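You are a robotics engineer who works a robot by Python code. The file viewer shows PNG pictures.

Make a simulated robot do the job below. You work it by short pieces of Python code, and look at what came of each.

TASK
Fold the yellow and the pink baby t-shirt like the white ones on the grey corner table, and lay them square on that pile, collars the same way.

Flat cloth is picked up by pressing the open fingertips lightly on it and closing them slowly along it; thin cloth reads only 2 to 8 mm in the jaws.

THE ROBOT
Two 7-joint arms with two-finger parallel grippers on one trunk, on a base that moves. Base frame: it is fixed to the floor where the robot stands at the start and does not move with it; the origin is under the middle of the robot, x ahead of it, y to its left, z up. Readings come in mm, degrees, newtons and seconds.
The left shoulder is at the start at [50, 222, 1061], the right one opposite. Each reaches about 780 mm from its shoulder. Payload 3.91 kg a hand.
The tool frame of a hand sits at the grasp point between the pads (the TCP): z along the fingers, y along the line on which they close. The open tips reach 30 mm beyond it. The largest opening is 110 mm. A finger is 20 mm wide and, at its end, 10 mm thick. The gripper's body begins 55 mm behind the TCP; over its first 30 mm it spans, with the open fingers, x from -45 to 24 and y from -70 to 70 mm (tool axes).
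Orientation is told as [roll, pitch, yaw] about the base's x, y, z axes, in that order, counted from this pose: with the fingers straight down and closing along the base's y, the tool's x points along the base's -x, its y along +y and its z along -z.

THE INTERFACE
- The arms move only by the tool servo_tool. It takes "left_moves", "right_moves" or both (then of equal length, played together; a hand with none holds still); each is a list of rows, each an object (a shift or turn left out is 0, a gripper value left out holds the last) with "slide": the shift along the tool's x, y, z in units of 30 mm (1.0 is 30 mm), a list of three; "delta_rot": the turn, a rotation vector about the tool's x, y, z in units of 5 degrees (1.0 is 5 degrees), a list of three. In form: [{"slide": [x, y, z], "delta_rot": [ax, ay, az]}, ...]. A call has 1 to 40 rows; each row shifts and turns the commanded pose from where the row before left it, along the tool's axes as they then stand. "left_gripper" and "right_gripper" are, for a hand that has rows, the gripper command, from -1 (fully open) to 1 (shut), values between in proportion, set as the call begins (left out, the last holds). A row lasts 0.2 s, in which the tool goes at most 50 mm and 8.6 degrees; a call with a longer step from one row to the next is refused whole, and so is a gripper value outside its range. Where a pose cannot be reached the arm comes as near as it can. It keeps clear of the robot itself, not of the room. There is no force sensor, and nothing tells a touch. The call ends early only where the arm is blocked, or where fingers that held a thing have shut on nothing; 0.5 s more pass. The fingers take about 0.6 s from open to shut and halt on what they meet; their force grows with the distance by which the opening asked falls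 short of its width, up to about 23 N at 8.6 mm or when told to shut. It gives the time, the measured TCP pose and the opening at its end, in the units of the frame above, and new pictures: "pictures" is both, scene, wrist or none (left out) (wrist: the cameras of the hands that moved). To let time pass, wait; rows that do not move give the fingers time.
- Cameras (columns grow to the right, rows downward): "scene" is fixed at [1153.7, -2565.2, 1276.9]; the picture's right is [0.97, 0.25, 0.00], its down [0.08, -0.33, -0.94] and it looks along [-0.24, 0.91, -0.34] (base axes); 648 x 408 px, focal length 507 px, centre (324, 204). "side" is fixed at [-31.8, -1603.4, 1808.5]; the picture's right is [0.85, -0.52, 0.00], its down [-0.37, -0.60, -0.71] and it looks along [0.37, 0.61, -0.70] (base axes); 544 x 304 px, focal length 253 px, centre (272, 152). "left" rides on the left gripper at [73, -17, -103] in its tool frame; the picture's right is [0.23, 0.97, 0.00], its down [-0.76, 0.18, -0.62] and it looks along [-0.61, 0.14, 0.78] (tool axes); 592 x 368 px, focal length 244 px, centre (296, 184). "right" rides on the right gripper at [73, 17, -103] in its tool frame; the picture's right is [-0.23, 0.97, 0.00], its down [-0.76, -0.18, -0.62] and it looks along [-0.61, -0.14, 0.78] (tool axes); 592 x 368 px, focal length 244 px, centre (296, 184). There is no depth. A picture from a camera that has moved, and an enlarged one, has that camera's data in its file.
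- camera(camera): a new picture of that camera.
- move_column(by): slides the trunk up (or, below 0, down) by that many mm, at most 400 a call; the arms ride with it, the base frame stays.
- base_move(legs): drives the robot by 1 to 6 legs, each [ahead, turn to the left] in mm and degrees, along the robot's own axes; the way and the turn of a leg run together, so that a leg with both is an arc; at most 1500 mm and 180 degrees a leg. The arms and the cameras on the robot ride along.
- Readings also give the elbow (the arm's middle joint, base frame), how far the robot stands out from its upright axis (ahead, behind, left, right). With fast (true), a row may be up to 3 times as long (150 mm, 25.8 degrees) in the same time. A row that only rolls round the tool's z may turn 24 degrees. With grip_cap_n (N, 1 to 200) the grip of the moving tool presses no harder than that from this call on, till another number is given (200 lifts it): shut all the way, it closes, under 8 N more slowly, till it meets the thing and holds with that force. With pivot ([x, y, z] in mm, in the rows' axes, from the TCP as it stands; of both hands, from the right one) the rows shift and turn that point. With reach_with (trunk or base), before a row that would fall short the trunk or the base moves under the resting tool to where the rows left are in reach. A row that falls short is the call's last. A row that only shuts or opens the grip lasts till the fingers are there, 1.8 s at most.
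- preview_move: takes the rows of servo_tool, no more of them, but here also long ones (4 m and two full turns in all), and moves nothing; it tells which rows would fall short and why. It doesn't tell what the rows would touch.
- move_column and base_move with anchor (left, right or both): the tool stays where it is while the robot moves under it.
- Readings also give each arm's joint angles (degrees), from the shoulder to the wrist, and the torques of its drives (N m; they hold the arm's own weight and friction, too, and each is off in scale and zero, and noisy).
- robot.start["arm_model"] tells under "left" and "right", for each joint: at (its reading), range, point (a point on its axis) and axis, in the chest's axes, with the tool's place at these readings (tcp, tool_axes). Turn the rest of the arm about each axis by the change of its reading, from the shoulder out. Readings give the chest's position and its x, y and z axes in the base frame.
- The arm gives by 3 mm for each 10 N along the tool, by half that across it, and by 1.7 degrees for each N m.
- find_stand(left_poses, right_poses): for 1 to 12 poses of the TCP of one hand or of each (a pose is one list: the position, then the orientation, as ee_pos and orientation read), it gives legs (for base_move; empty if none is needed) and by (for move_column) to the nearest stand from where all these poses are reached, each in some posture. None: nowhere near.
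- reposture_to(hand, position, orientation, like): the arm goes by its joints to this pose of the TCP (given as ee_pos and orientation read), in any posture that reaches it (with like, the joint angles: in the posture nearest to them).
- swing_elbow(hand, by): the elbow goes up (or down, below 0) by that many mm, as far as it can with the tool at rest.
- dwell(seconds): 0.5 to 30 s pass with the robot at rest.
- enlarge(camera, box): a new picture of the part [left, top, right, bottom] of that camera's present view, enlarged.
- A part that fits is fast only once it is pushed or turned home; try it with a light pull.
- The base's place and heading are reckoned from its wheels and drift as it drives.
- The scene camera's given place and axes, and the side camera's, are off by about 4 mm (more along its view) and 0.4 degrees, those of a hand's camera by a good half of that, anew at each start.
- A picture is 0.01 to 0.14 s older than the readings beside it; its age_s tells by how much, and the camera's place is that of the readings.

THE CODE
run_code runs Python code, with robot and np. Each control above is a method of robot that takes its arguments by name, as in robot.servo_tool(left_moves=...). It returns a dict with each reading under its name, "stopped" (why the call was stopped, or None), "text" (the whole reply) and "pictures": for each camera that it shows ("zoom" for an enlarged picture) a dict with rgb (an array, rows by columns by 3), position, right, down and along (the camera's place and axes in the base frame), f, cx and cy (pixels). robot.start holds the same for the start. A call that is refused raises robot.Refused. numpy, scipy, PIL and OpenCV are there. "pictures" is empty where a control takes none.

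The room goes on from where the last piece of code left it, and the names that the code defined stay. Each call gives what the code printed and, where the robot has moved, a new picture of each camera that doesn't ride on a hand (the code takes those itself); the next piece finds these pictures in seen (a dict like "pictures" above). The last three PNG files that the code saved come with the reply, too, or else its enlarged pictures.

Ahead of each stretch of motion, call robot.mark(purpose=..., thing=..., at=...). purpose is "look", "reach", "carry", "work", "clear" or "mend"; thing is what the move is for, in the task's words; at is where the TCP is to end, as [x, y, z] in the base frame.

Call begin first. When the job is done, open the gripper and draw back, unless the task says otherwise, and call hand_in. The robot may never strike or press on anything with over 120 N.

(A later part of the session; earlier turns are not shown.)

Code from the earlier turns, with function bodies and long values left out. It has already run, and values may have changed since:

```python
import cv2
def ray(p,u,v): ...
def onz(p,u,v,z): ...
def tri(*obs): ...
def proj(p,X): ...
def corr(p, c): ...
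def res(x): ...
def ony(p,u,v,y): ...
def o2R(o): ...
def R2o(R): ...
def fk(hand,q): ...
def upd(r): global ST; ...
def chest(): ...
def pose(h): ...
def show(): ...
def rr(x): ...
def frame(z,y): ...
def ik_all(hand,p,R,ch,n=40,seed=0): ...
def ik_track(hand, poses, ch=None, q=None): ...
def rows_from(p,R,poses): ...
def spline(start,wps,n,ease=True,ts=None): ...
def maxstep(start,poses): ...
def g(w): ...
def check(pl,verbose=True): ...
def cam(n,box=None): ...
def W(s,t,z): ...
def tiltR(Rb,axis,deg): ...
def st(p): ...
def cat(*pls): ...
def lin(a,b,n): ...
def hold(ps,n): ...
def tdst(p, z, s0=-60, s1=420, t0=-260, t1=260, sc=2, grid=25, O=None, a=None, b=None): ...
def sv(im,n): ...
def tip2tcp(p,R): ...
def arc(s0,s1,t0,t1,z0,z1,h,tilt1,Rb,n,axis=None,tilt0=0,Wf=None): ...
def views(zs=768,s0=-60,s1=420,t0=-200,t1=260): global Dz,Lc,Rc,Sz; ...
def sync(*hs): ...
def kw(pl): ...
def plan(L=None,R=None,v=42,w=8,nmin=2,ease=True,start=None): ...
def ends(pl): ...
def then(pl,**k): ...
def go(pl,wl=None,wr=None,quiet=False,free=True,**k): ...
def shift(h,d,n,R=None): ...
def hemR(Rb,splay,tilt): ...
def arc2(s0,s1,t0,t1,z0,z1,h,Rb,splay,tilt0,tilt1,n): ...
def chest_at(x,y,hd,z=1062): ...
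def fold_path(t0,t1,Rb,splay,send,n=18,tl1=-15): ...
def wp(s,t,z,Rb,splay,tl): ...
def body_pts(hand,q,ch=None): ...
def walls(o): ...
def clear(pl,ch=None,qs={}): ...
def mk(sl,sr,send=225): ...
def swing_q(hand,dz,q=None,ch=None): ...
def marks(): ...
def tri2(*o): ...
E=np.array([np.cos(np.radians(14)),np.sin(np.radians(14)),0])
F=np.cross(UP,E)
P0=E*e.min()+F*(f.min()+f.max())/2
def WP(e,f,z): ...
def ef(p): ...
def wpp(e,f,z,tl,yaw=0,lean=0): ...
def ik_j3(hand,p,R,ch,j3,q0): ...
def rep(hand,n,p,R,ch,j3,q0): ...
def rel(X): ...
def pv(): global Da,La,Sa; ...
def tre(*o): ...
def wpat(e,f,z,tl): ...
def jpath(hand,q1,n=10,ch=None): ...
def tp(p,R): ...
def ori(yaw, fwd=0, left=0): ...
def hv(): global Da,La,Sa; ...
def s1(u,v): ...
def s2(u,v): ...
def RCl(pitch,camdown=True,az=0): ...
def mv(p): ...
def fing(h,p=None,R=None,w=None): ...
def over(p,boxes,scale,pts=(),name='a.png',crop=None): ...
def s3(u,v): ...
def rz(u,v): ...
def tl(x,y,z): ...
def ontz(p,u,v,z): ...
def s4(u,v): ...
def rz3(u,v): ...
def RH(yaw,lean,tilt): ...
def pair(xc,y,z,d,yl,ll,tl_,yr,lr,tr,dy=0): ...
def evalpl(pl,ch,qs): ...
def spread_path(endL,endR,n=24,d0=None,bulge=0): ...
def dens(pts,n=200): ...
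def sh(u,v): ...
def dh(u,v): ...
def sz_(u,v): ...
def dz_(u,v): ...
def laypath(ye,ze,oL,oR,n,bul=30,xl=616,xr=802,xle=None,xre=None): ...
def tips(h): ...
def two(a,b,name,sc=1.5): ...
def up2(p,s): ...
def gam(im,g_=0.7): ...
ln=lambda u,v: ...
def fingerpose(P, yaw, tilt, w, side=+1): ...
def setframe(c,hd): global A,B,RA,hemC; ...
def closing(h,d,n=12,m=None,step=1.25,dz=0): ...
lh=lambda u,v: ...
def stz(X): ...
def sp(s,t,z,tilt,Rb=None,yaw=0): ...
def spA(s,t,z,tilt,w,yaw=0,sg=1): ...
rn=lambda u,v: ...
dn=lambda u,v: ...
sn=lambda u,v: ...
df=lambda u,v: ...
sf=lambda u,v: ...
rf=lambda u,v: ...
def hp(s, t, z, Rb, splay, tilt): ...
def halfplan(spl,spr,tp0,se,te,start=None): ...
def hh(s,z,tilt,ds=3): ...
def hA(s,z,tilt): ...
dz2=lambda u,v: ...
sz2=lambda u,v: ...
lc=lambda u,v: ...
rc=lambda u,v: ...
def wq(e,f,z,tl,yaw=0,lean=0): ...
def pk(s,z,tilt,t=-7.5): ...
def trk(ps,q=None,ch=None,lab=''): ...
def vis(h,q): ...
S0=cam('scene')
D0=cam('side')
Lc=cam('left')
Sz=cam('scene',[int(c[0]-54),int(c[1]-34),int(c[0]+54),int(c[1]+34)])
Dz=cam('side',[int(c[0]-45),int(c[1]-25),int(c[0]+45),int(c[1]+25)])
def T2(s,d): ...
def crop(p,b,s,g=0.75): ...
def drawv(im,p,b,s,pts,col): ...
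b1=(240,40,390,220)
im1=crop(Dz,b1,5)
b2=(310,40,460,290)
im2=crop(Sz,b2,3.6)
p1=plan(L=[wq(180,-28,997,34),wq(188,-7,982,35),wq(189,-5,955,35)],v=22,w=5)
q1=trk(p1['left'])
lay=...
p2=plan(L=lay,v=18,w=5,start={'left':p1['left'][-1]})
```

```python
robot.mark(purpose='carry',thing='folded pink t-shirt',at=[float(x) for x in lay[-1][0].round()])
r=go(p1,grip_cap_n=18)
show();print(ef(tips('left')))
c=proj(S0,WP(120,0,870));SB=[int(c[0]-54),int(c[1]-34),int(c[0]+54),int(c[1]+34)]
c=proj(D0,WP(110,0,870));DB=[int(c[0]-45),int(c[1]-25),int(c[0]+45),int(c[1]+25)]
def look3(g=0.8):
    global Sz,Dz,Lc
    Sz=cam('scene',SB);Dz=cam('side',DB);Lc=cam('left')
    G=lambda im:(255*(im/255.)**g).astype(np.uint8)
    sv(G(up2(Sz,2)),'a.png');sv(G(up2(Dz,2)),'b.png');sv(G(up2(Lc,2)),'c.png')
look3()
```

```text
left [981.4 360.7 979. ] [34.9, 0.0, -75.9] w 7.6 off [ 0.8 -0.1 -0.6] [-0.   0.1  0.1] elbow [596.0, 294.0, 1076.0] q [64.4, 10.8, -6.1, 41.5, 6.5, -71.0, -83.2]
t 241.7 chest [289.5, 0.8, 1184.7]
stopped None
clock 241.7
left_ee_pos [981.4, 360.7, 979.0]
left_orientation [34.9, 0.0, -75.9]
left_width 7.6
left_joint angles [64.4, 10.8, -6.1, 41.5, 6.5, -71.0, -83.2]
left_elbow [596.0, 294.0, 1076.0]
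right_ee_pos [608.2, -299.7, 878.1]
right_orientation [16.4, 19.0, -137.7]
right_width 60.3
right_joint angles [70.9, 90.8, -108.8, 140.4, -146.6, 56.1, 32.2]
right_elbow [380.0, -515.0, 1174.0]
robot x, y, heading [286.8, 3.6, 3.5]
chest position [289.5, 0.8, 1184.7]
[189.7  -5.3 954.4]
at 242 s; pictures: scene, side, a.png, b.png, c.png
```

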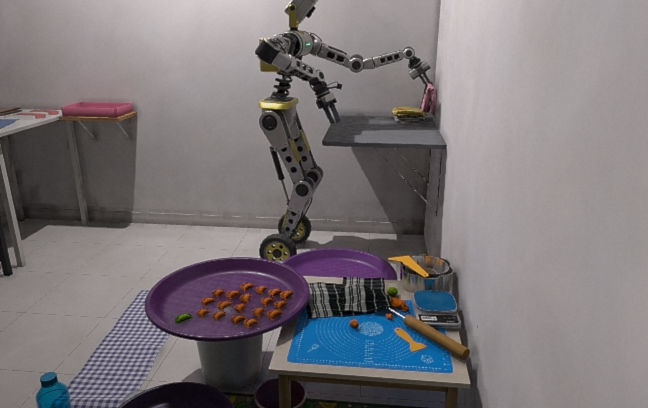

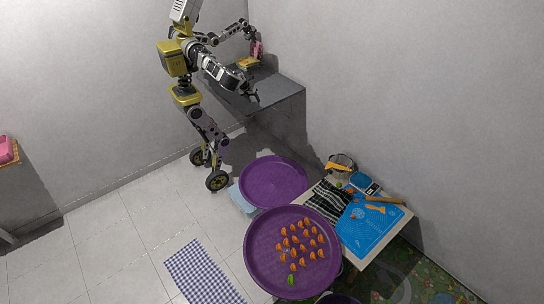

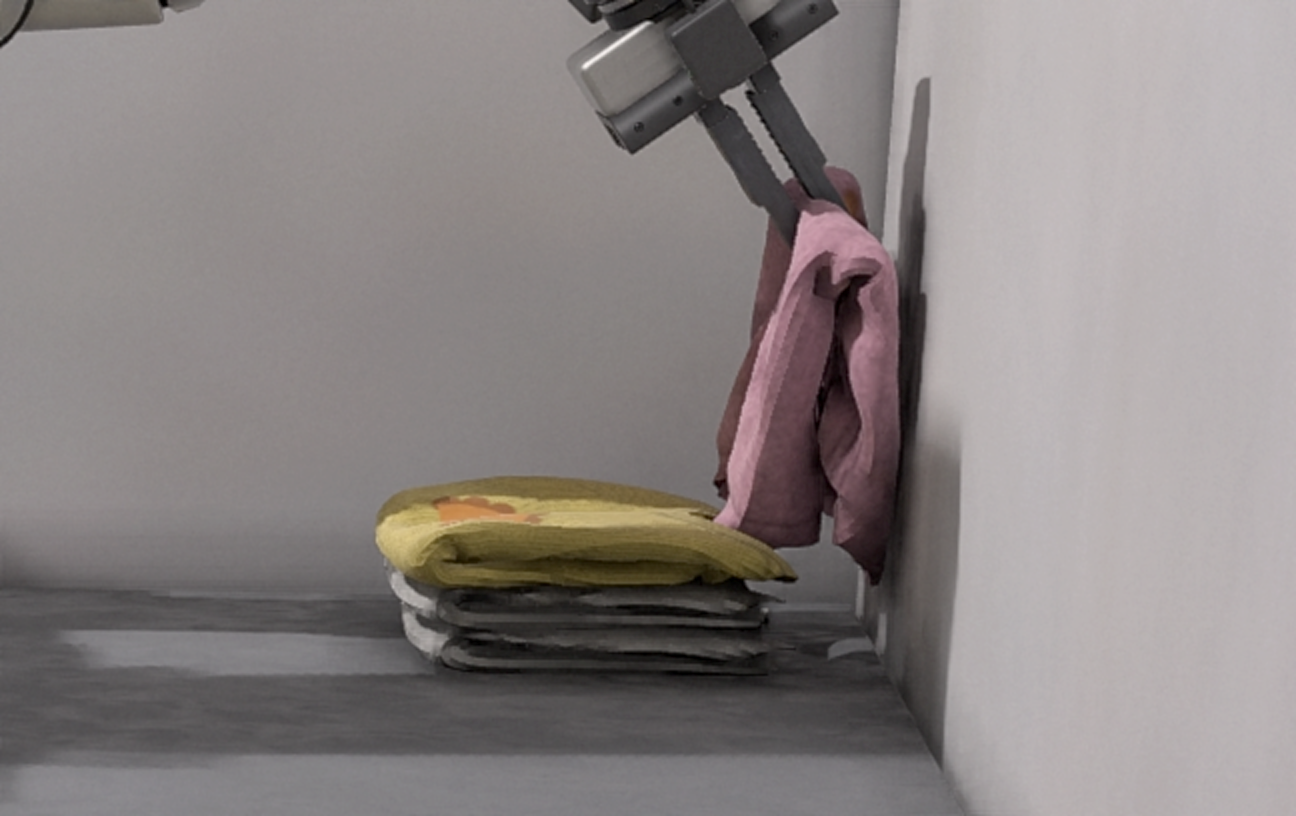

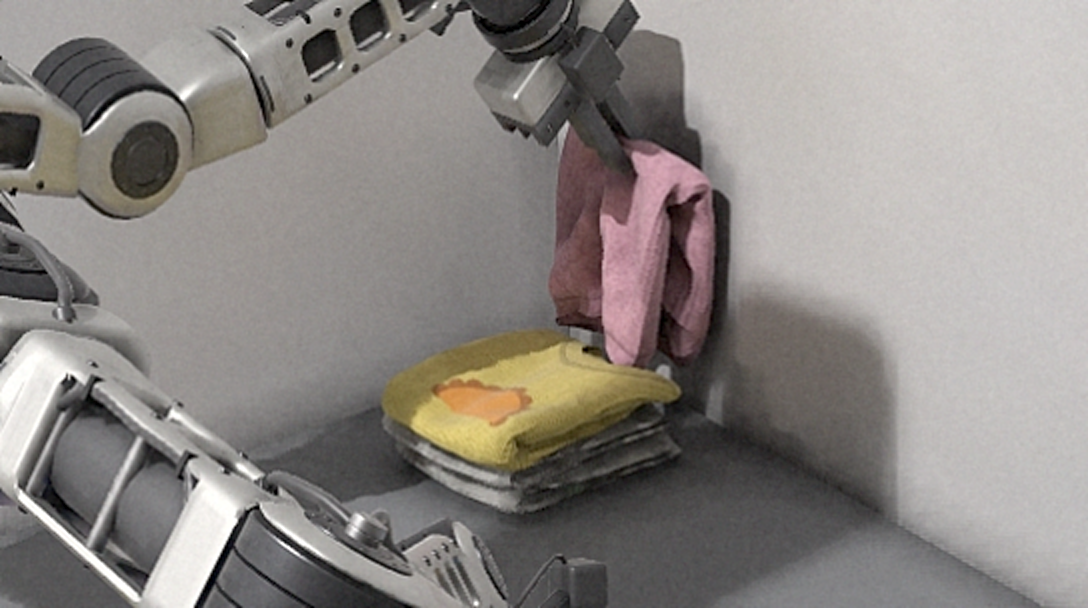

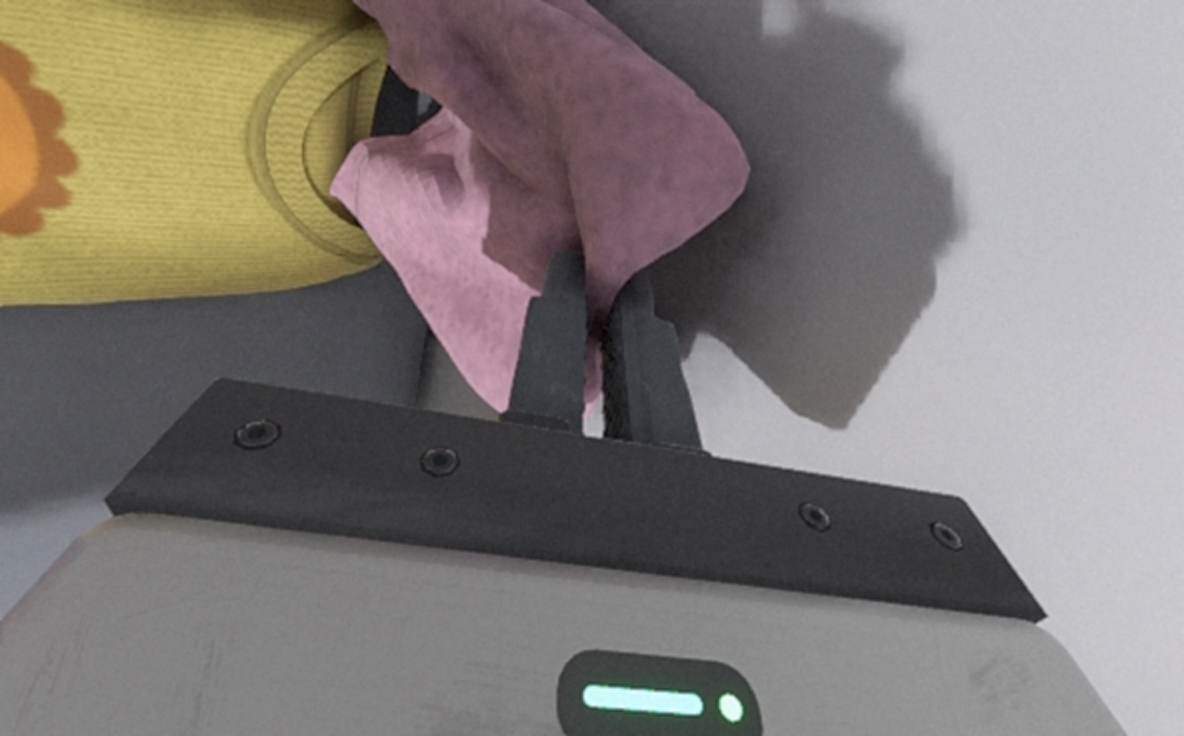

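```python
p2=plan(L=[wq(160,-3,952,38),wq(125,-1,943,42),wq(95,0,928,46)],v=18,w=5)
check(p2);clear(p2)
r=go(p2)
print(ef(tips('left')))
look3()
```

```text
rows 8 every row is in reach
left end q [ 32.  14.  -3.  89.   5. -76. -77.] elbow [494. 304. 950.] max elbow y 304.0 min elbow z 950.0 err 0.0
arm gap 324.0 at 0 left/far wall [58. 42.] table 128.0
left [882.7 341.7 949.4] [46.0, -0.1, -76.1] w 7.4 off [-1.3 -0.2  0.6] [-0.1 -0.  -0.1] elbow [493.0, 302.0, 950.0] q [31.9, 13.3, -2.6, 89.7, 4.8, -75.9, -78.0]
t 245.0 chest [289.5, 0.7, 1185.4]
[9.370e+01 1.000e-01 9.286e+02]
at 245 s; pictures: scene, side, a.png, b.png, c.png
```

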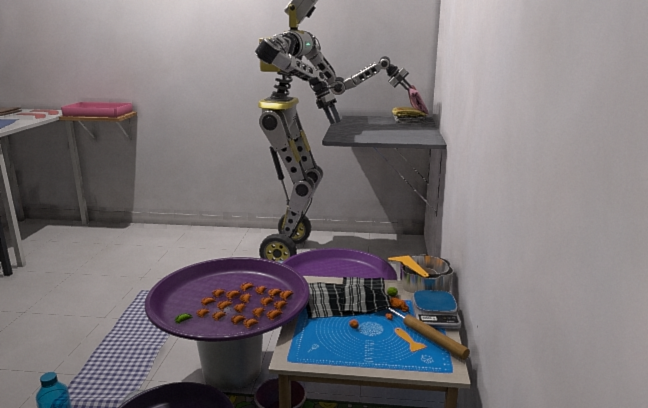

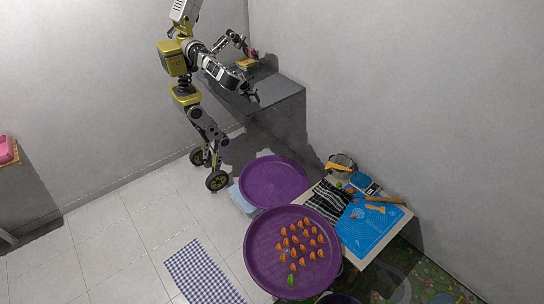

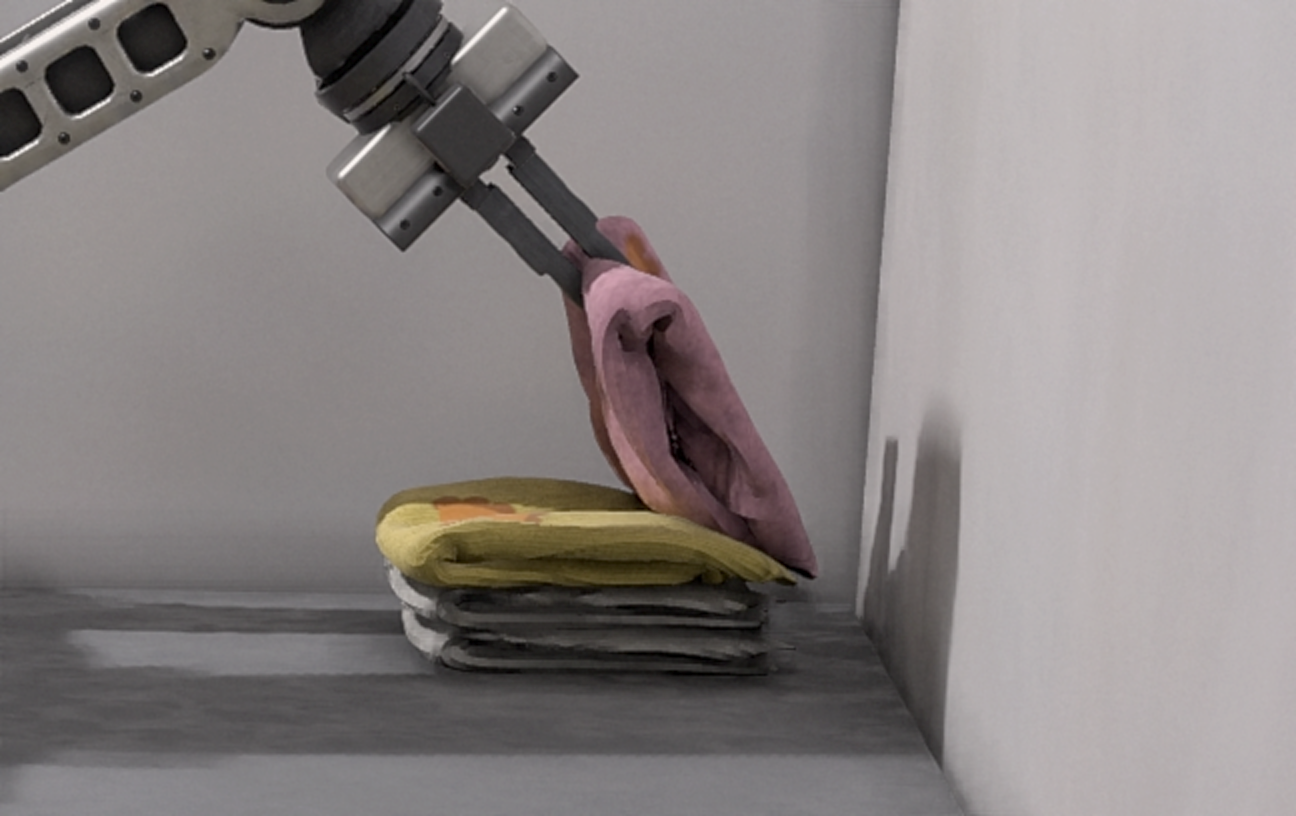

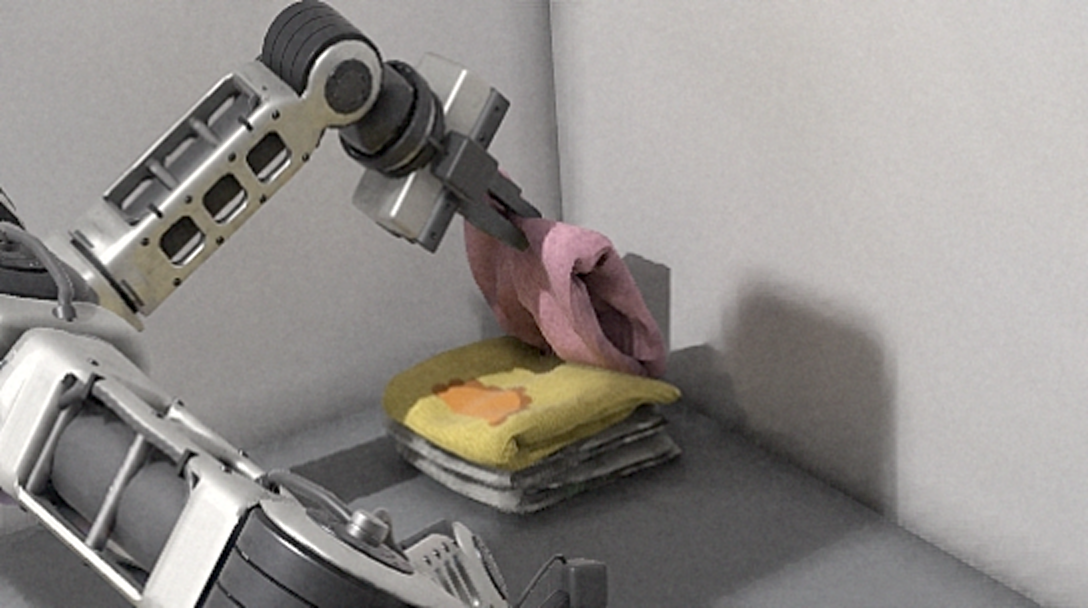

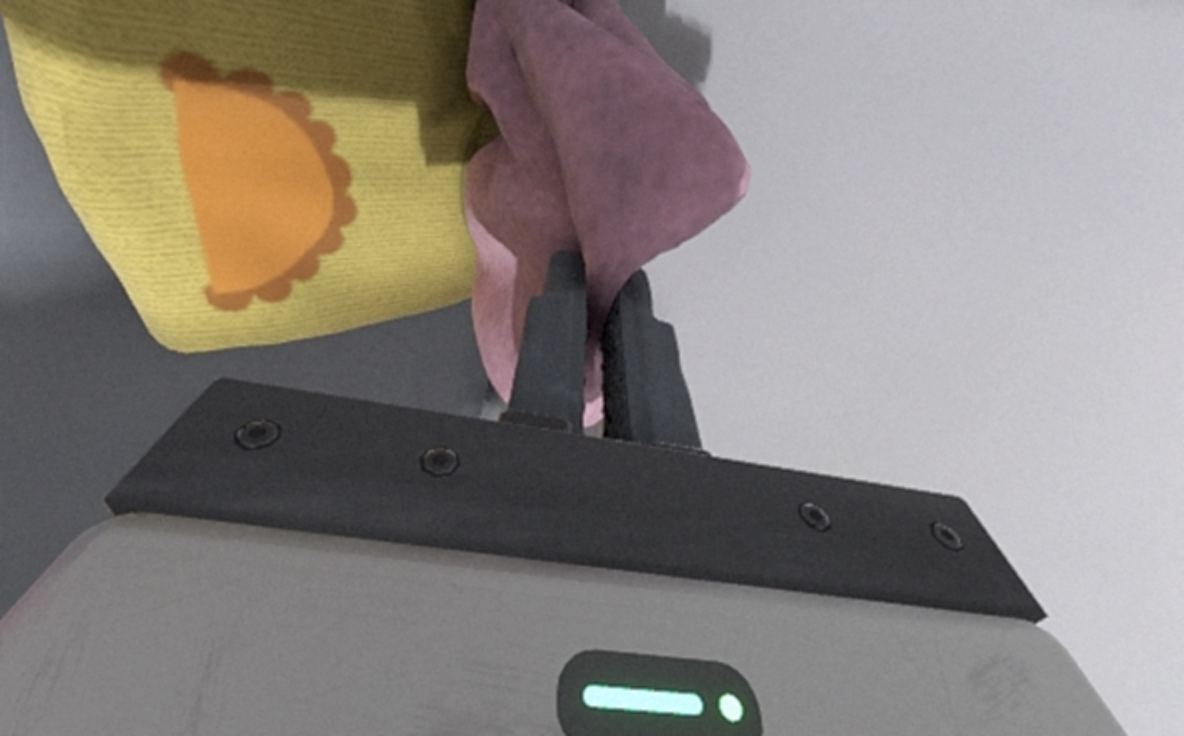

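```python
print(T2((815,577),(662,373)))
p3=plan(L=[wq(62,0,903,50),wq(42,0,879,53),wq(30,0,860,54),wq(25,0,850,54)],v=18,w=5)
check(p3);clear(p3)
r=go(p3)
print(ef(tips('left')))
look3()
```

```text
(array([193.9, -28.8, 801.2]), [0.9, 0.9])
rows 8 every row is in reach
left end q [  9.  12.  -2. 102.  -2. -58. -73.] elbow [387. 288. 900.] max elbow y 302.0 min elbow z 900.0 err 0.0
arm gap 324.0 at 0 left/far wall [ 64. 145.] table 77.0
left [814.5 324.9 867.4] [53.8, 0.0, -75.9] w 7.4 off [ 1.1  0.6 -0.2] [-0.   0.2  0.1] elbow [388.0, 289.0, 899.0] q [8.9, 11.7, -1.8, 101.7, -1.8, -58.0, -73.1]
t 247.6 chest [289.5, 0.7, 1184.3]
[2.610e+01 4.000e-01 8.497e+02]
at 248 s; pictures: scene, side, a.png, b.png, c.png
```

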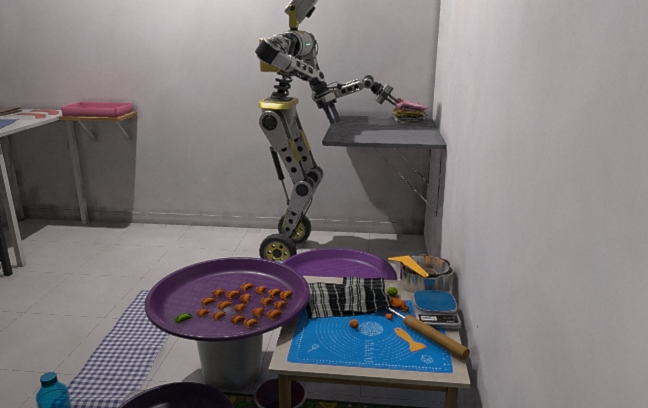

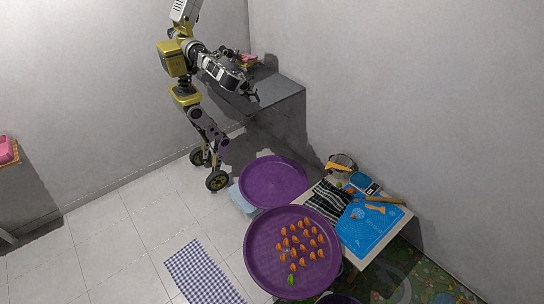

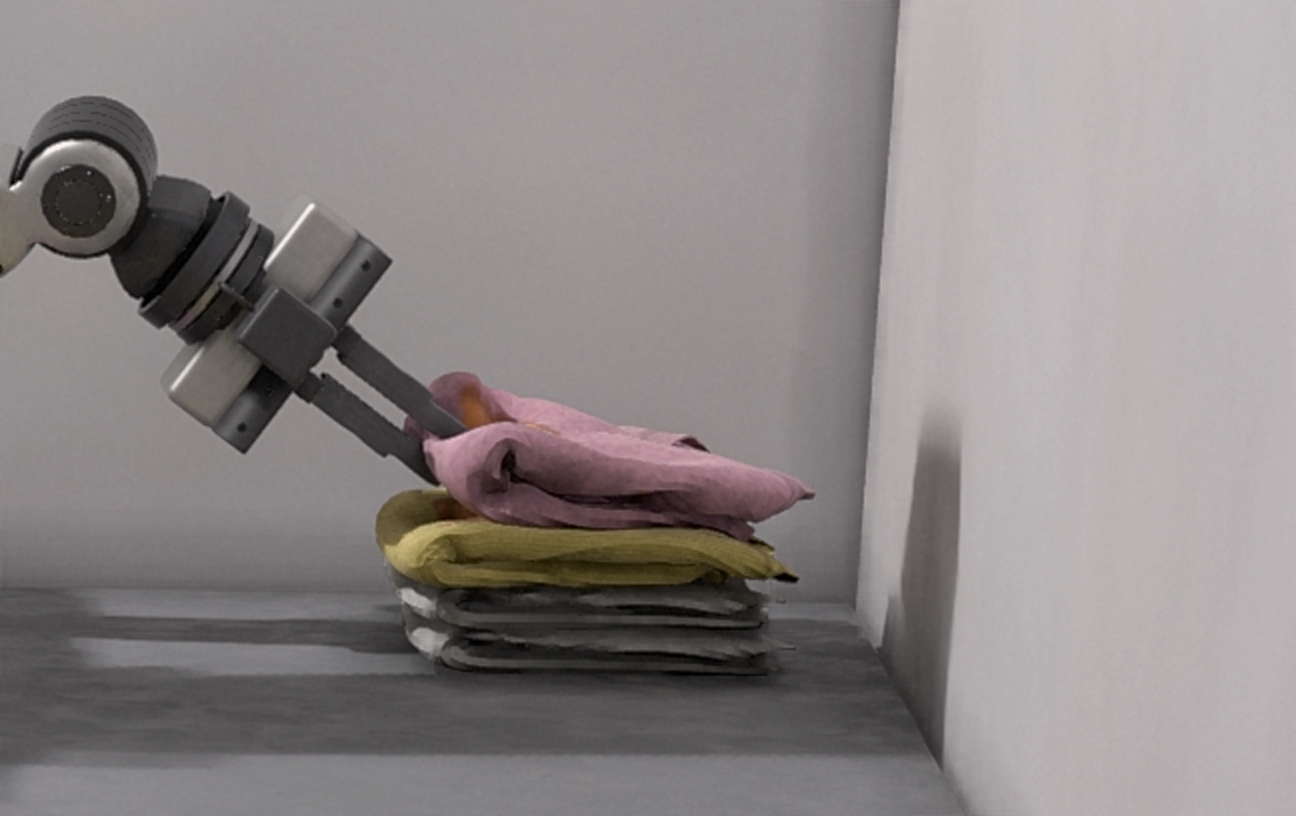

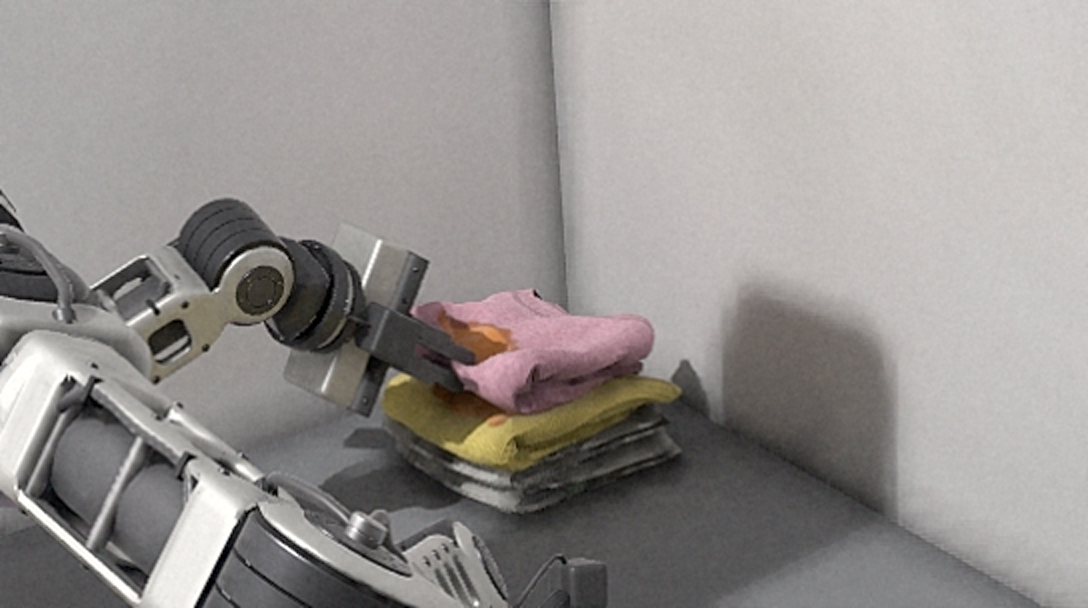

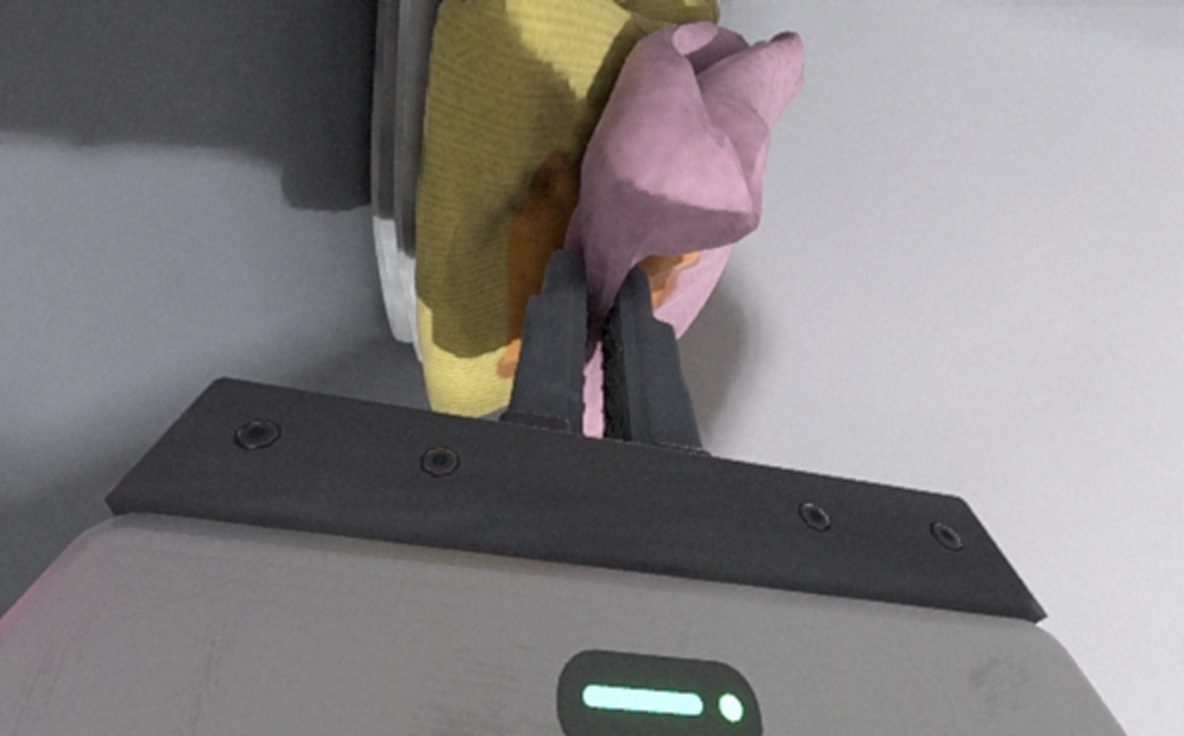

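```python
print('collar right tip',T2((814,495),(652,327)))
print('nose right hole',T2((508,462),(532,372)))
print('nose right bottom',T2((510,520),(525,412)))
print('collar left',T2((695,438),(537,291)))
print('nose left top',T2((455,373),(428,303)))
print('hem right',T2((752,533),(638,368)))
a=tdst(Dz,858,-40,230,-120,120,3,25,P0,E,F);b=tdst(Dz,820,-40,230,-120,120,3,25,P0,E,F)
sv(np.hstack([a,b]),'a.png')
sv(crop(Dz,(180,130,360,270),7),'b.png')
sv(crop(Sz,(170,170,430,350),5),'c.png')
```

```text
collar right tip (array([190.8, -24. , 837.2]), [0.7, 0.7])
nose right hole (array([ 43.7, -58.5, 859.2]), [1.7, 1.7])
nose right bottom (array([ 46.2, -46.5, 828.3]), [1.2, 1.2])
collar left (array([147.9,  53.7, 852.9]), [0.1, 0.1])
nose left top (array([ 29.1,  32.5, 886.4]), [0.5, 0.5])
hem right (array([159.7, -41.6, 822.1]), [1.0, 1.0])
at 248 s; pictures: a.png, b.png, c.png
```

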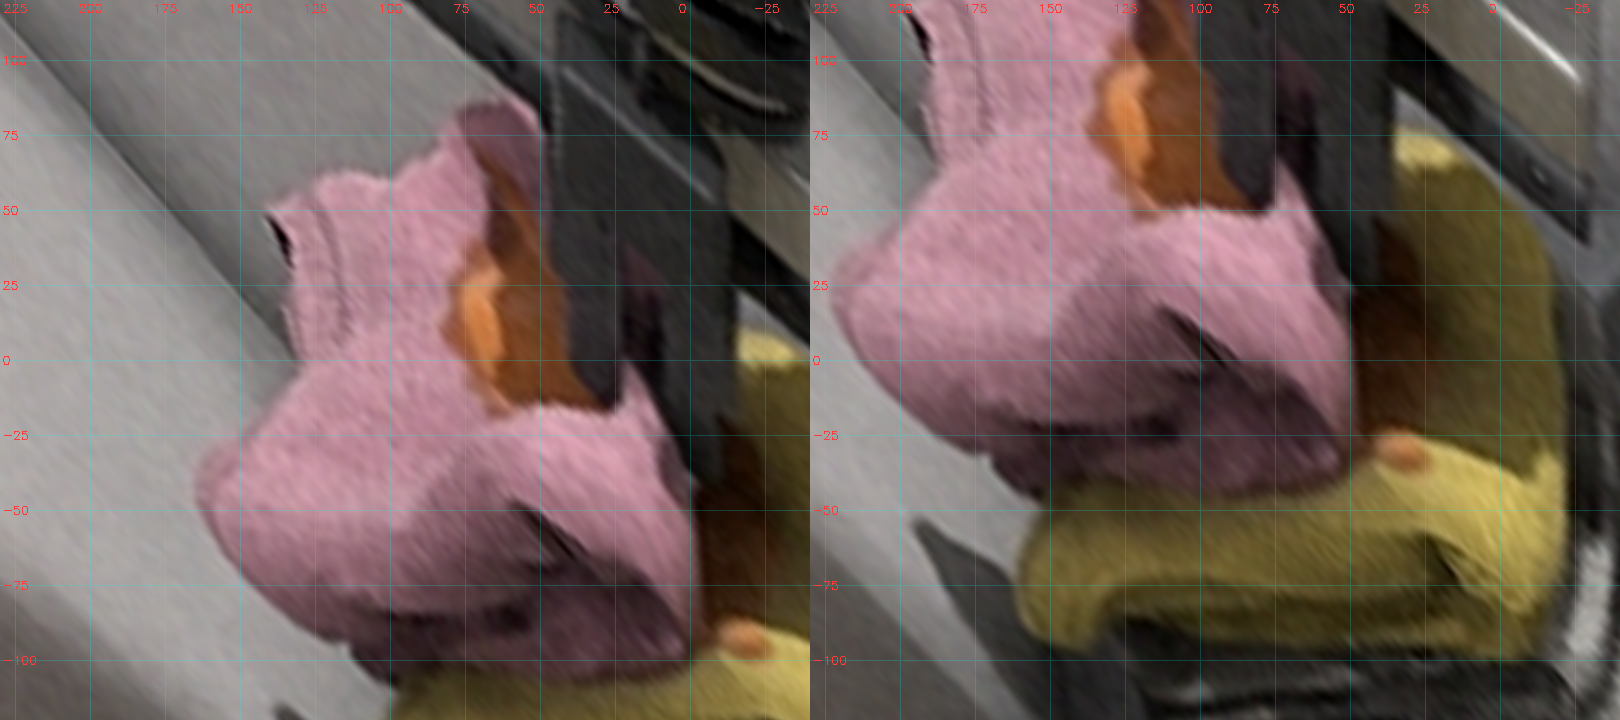

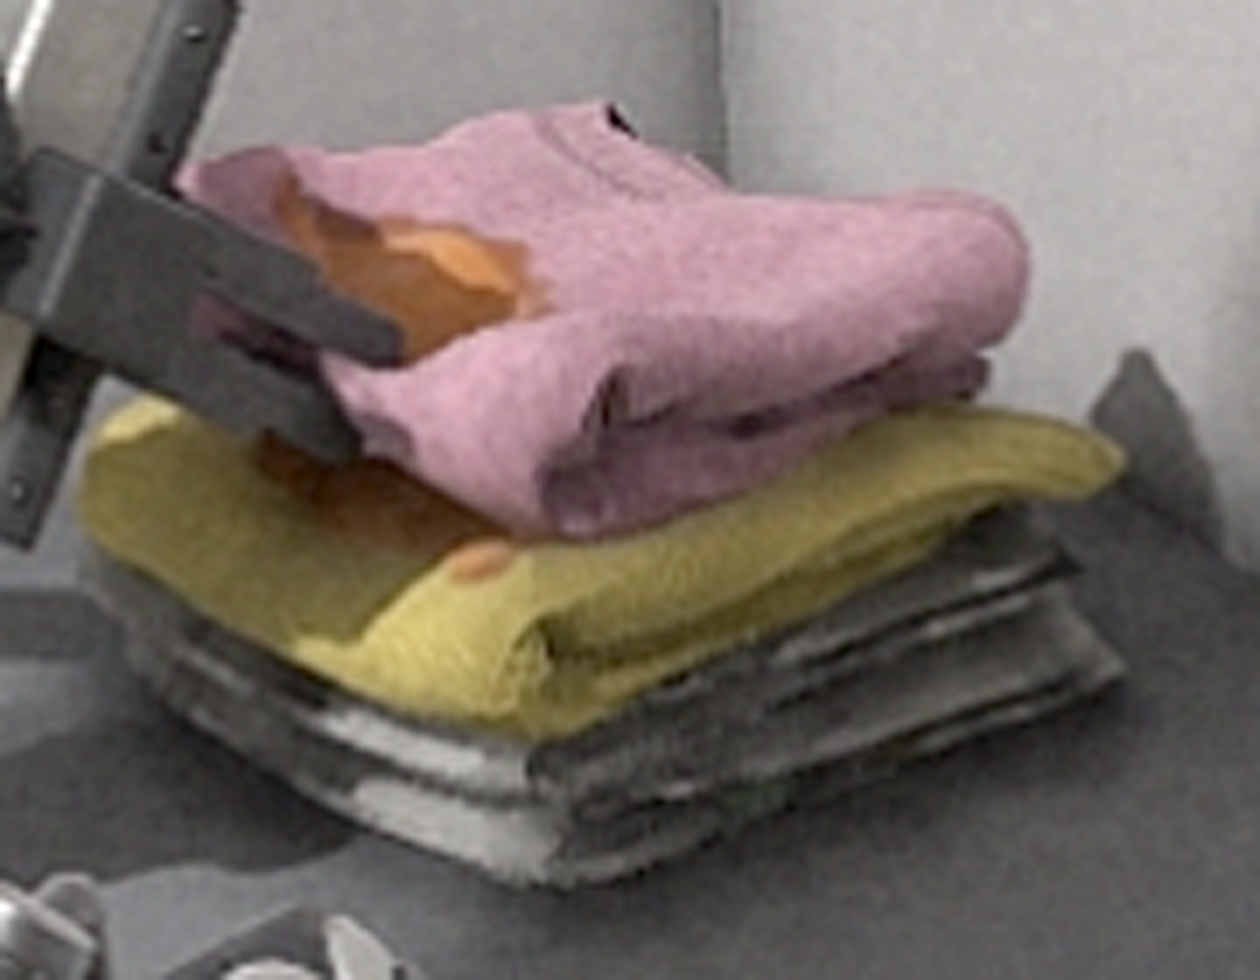

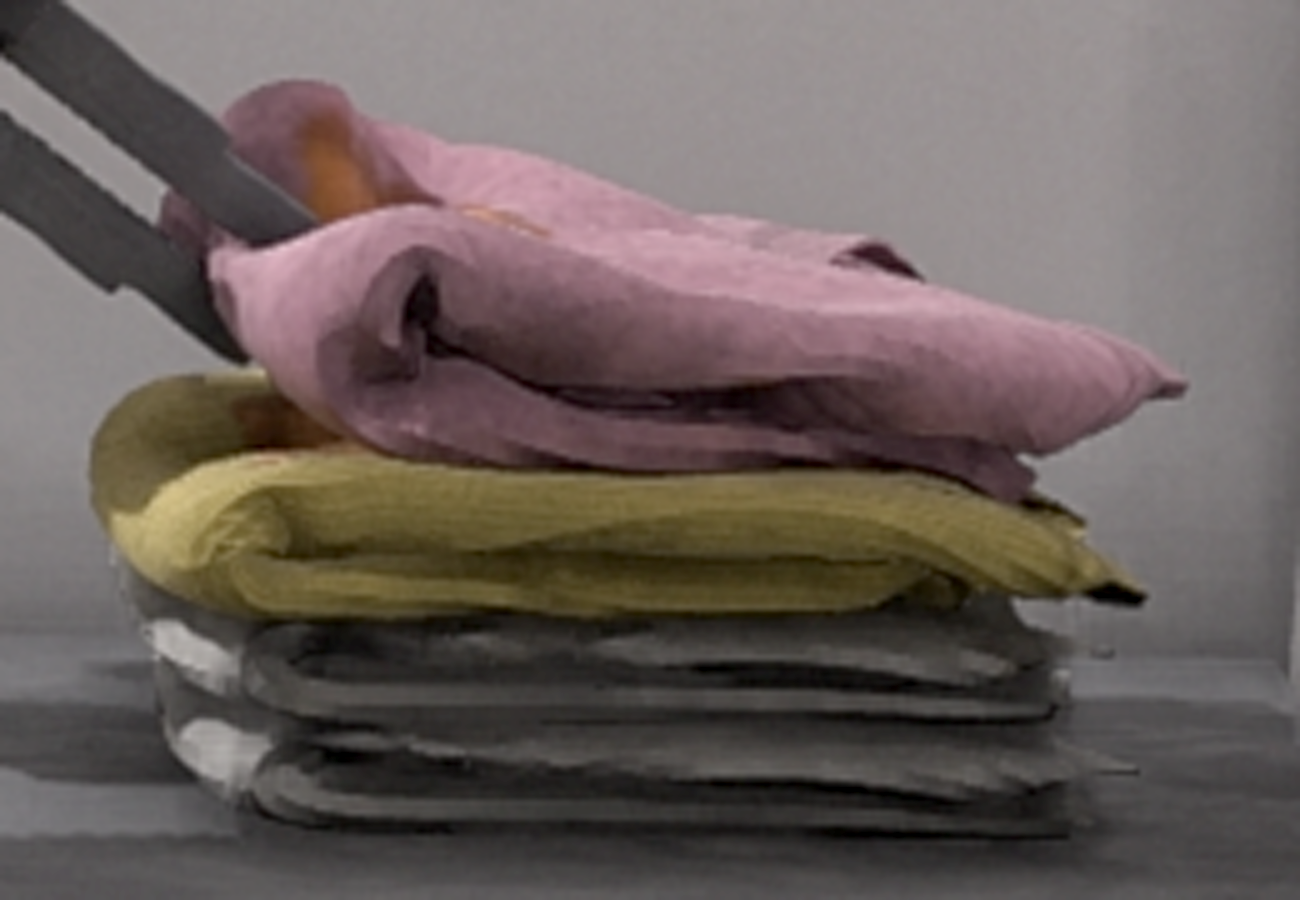

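```python
print('cam',ef(Lc['position']))
def along(p,u,v,zs):
    return [tuple(ef(onz(p,u,v,z))[:2]) for z in zs]
for n,(u,v) in dict(hole=(695,40),collarL=(795,40),collarL2=(803,65),top=(755,215),lowedge=(640,50),lowedge2=(585,160),ycollar=(718,10),ynose=(440,5)).items():
    print(n,[np.round(x).tolist() for x in along(Lc,u/2,v/2,(810,830,845,860,880))])
print(tre((Lc,755/2,215/2),(Sz,455/2,373/2),(Dz,428/2,303/2)))
im=(255*(up2(Lc,2.5)/255.)**0.8).astype(np.uint8)
for z,col in ((830,(0,255,255)),):
    for f in (-70,-35,0,35,70):
        u=proj(Lc,np.array([WP(e,f,z) for e in (0,175)]))*2.5;cv2.line(im,tuple(u[0].astype(int)),tuple(u[1].astype(int)),col,1)
    for e in (0,50,100,175):
        u=proj(Lc,np.array([WP(e,f,z) for f in (-70,70)]))*2.5;cv2.line(im,tuple(u[0].astype(int)),tuple(u[1].astype(int)),col,1)
sv(im[:650,400:1200],'a.png')
Lz=cam('left',[260,0,440,140]);sv((255*(up2(Lz,2)/255.)**0.8).astype(np.uint8),'b.png')
```

```text
cam [-90.6  70.9 914.6]
hole [[129.0, 62.0], [87.0, 64.0], [55.0, 65.0], [24.0, 66.0], [-18.0, 68.0]]
collarL [[260.0, 72.0], [193.0, 72.0], [142.0, 71.0], [92.0, 71.0], [25.0, 71.0]]
collarL2 [[298.0, 60.0], [224.0, 62.0], [168.0, 64.0], [112.0, 65.0], [38.0, 67.0]]
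top [[349.0, -53.0], [265.0, -29.0], [202.0, -11.0], [139.0, 6.0], [55.0, 30.0]]
lowedge [[88.0, 56.0], [54.0, 59.0], [28.0, 61.0], [2.0, 63.0], [-32.0, 66.0]]
lowedge2 [[68.0, 20.0], [38.0, 29.0], [15.0, 37.0], [-8.0, 44.0], [-38.0, 54.0]]
ycollar [[142.0, 74.0], [97.0, 73.0], [64.0, 73.0], [31.0, 72.0], [-14.0, 72.0]]
ynose [[-1.0, 59.0], [-18.0, 61.0], [-31.0, 63.0], [-44.0, 65.0], [-61.0, 67.0]]
(array([ 30.5,  36.1, 885.5]), [0.8, 1.2, 1.3])
at 252 s; pictures: a.png, b.png
```

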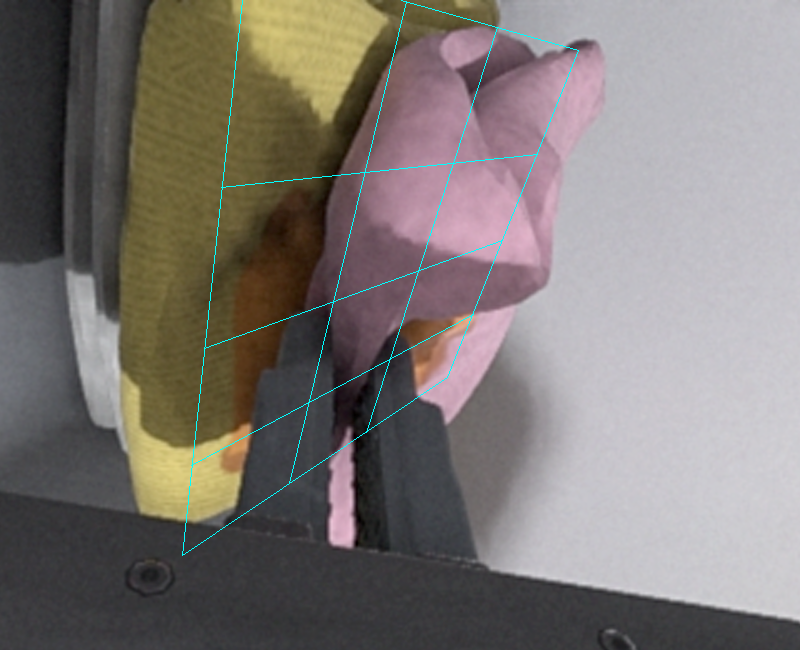

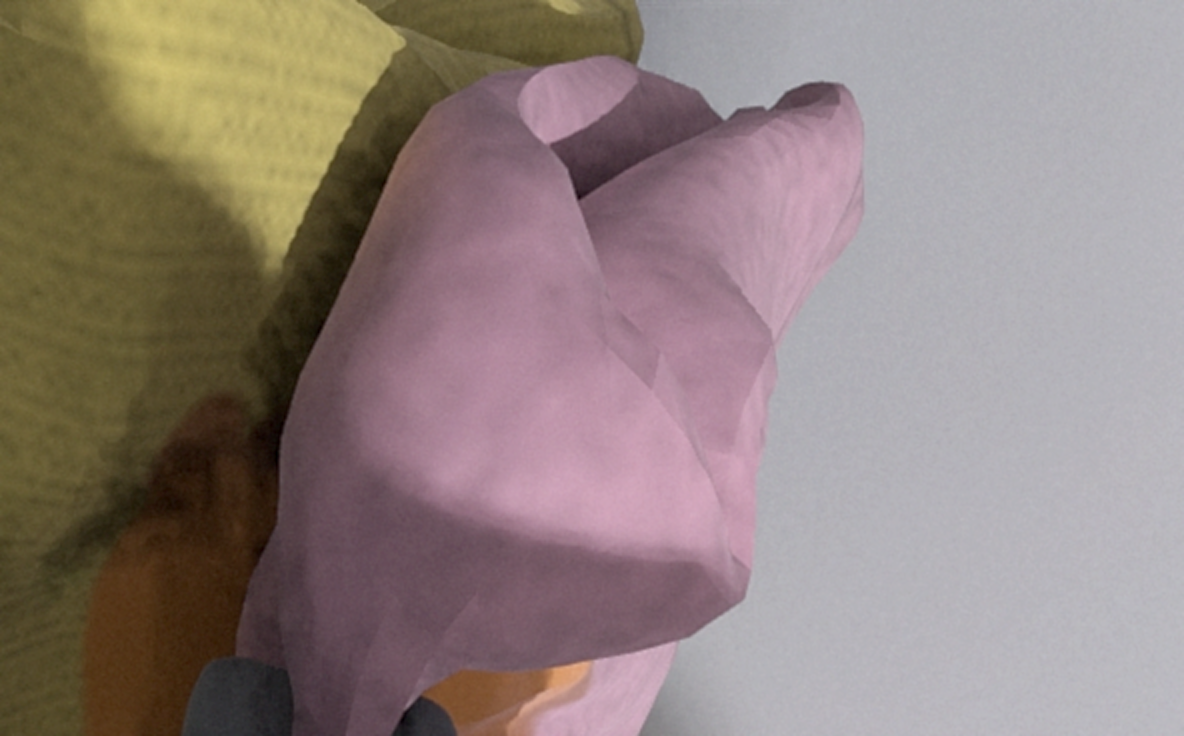

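```python
robot.mark(purpose='carry',thing='folded pink t-shirt',at=[float(x) for x in wq(6,1,843,54)[0].round()])
p4=plan(L=[wq(14,0,848,54),wq(6,1,843,54)],v=8,w=5)
check(p4);clear(p4)
r=go(p4)
print(ef(tips('left')))
look3()
sv(crop(Dz,(180,130,360,270),7),'b.png')
sv(crop(Sz,(150,170,430,350),4.6),'a.png')
```

```text
rows 4 every row is in reach
left end q [  5.  11.  -2. 105.  -3. -57. -73.] elbow [367. 287. 895.] max elbow y 288.0 min elbow z 895.0 err 0.0
arm gap 324.0 at 0 left/far wall [ 68. 211.] table 70.0
left [794.8 320.6 861.2] [54.3, 0.0, -75.9] w 7.4 off [ 0.  -0.1  0.6] [ 0.1 -0.3  0.1] elbow [367.0, 287.0, 895.0] q [4.6, 11.6, -1.7, 105.4, -2.8, -57.0, -72.2]
t 253.5 chest [289.5, 0.7, 1184.3]
[  6.1   1.  843.7]
at 254 s; pictures: scene, side, c.png, b.png, a.png
```

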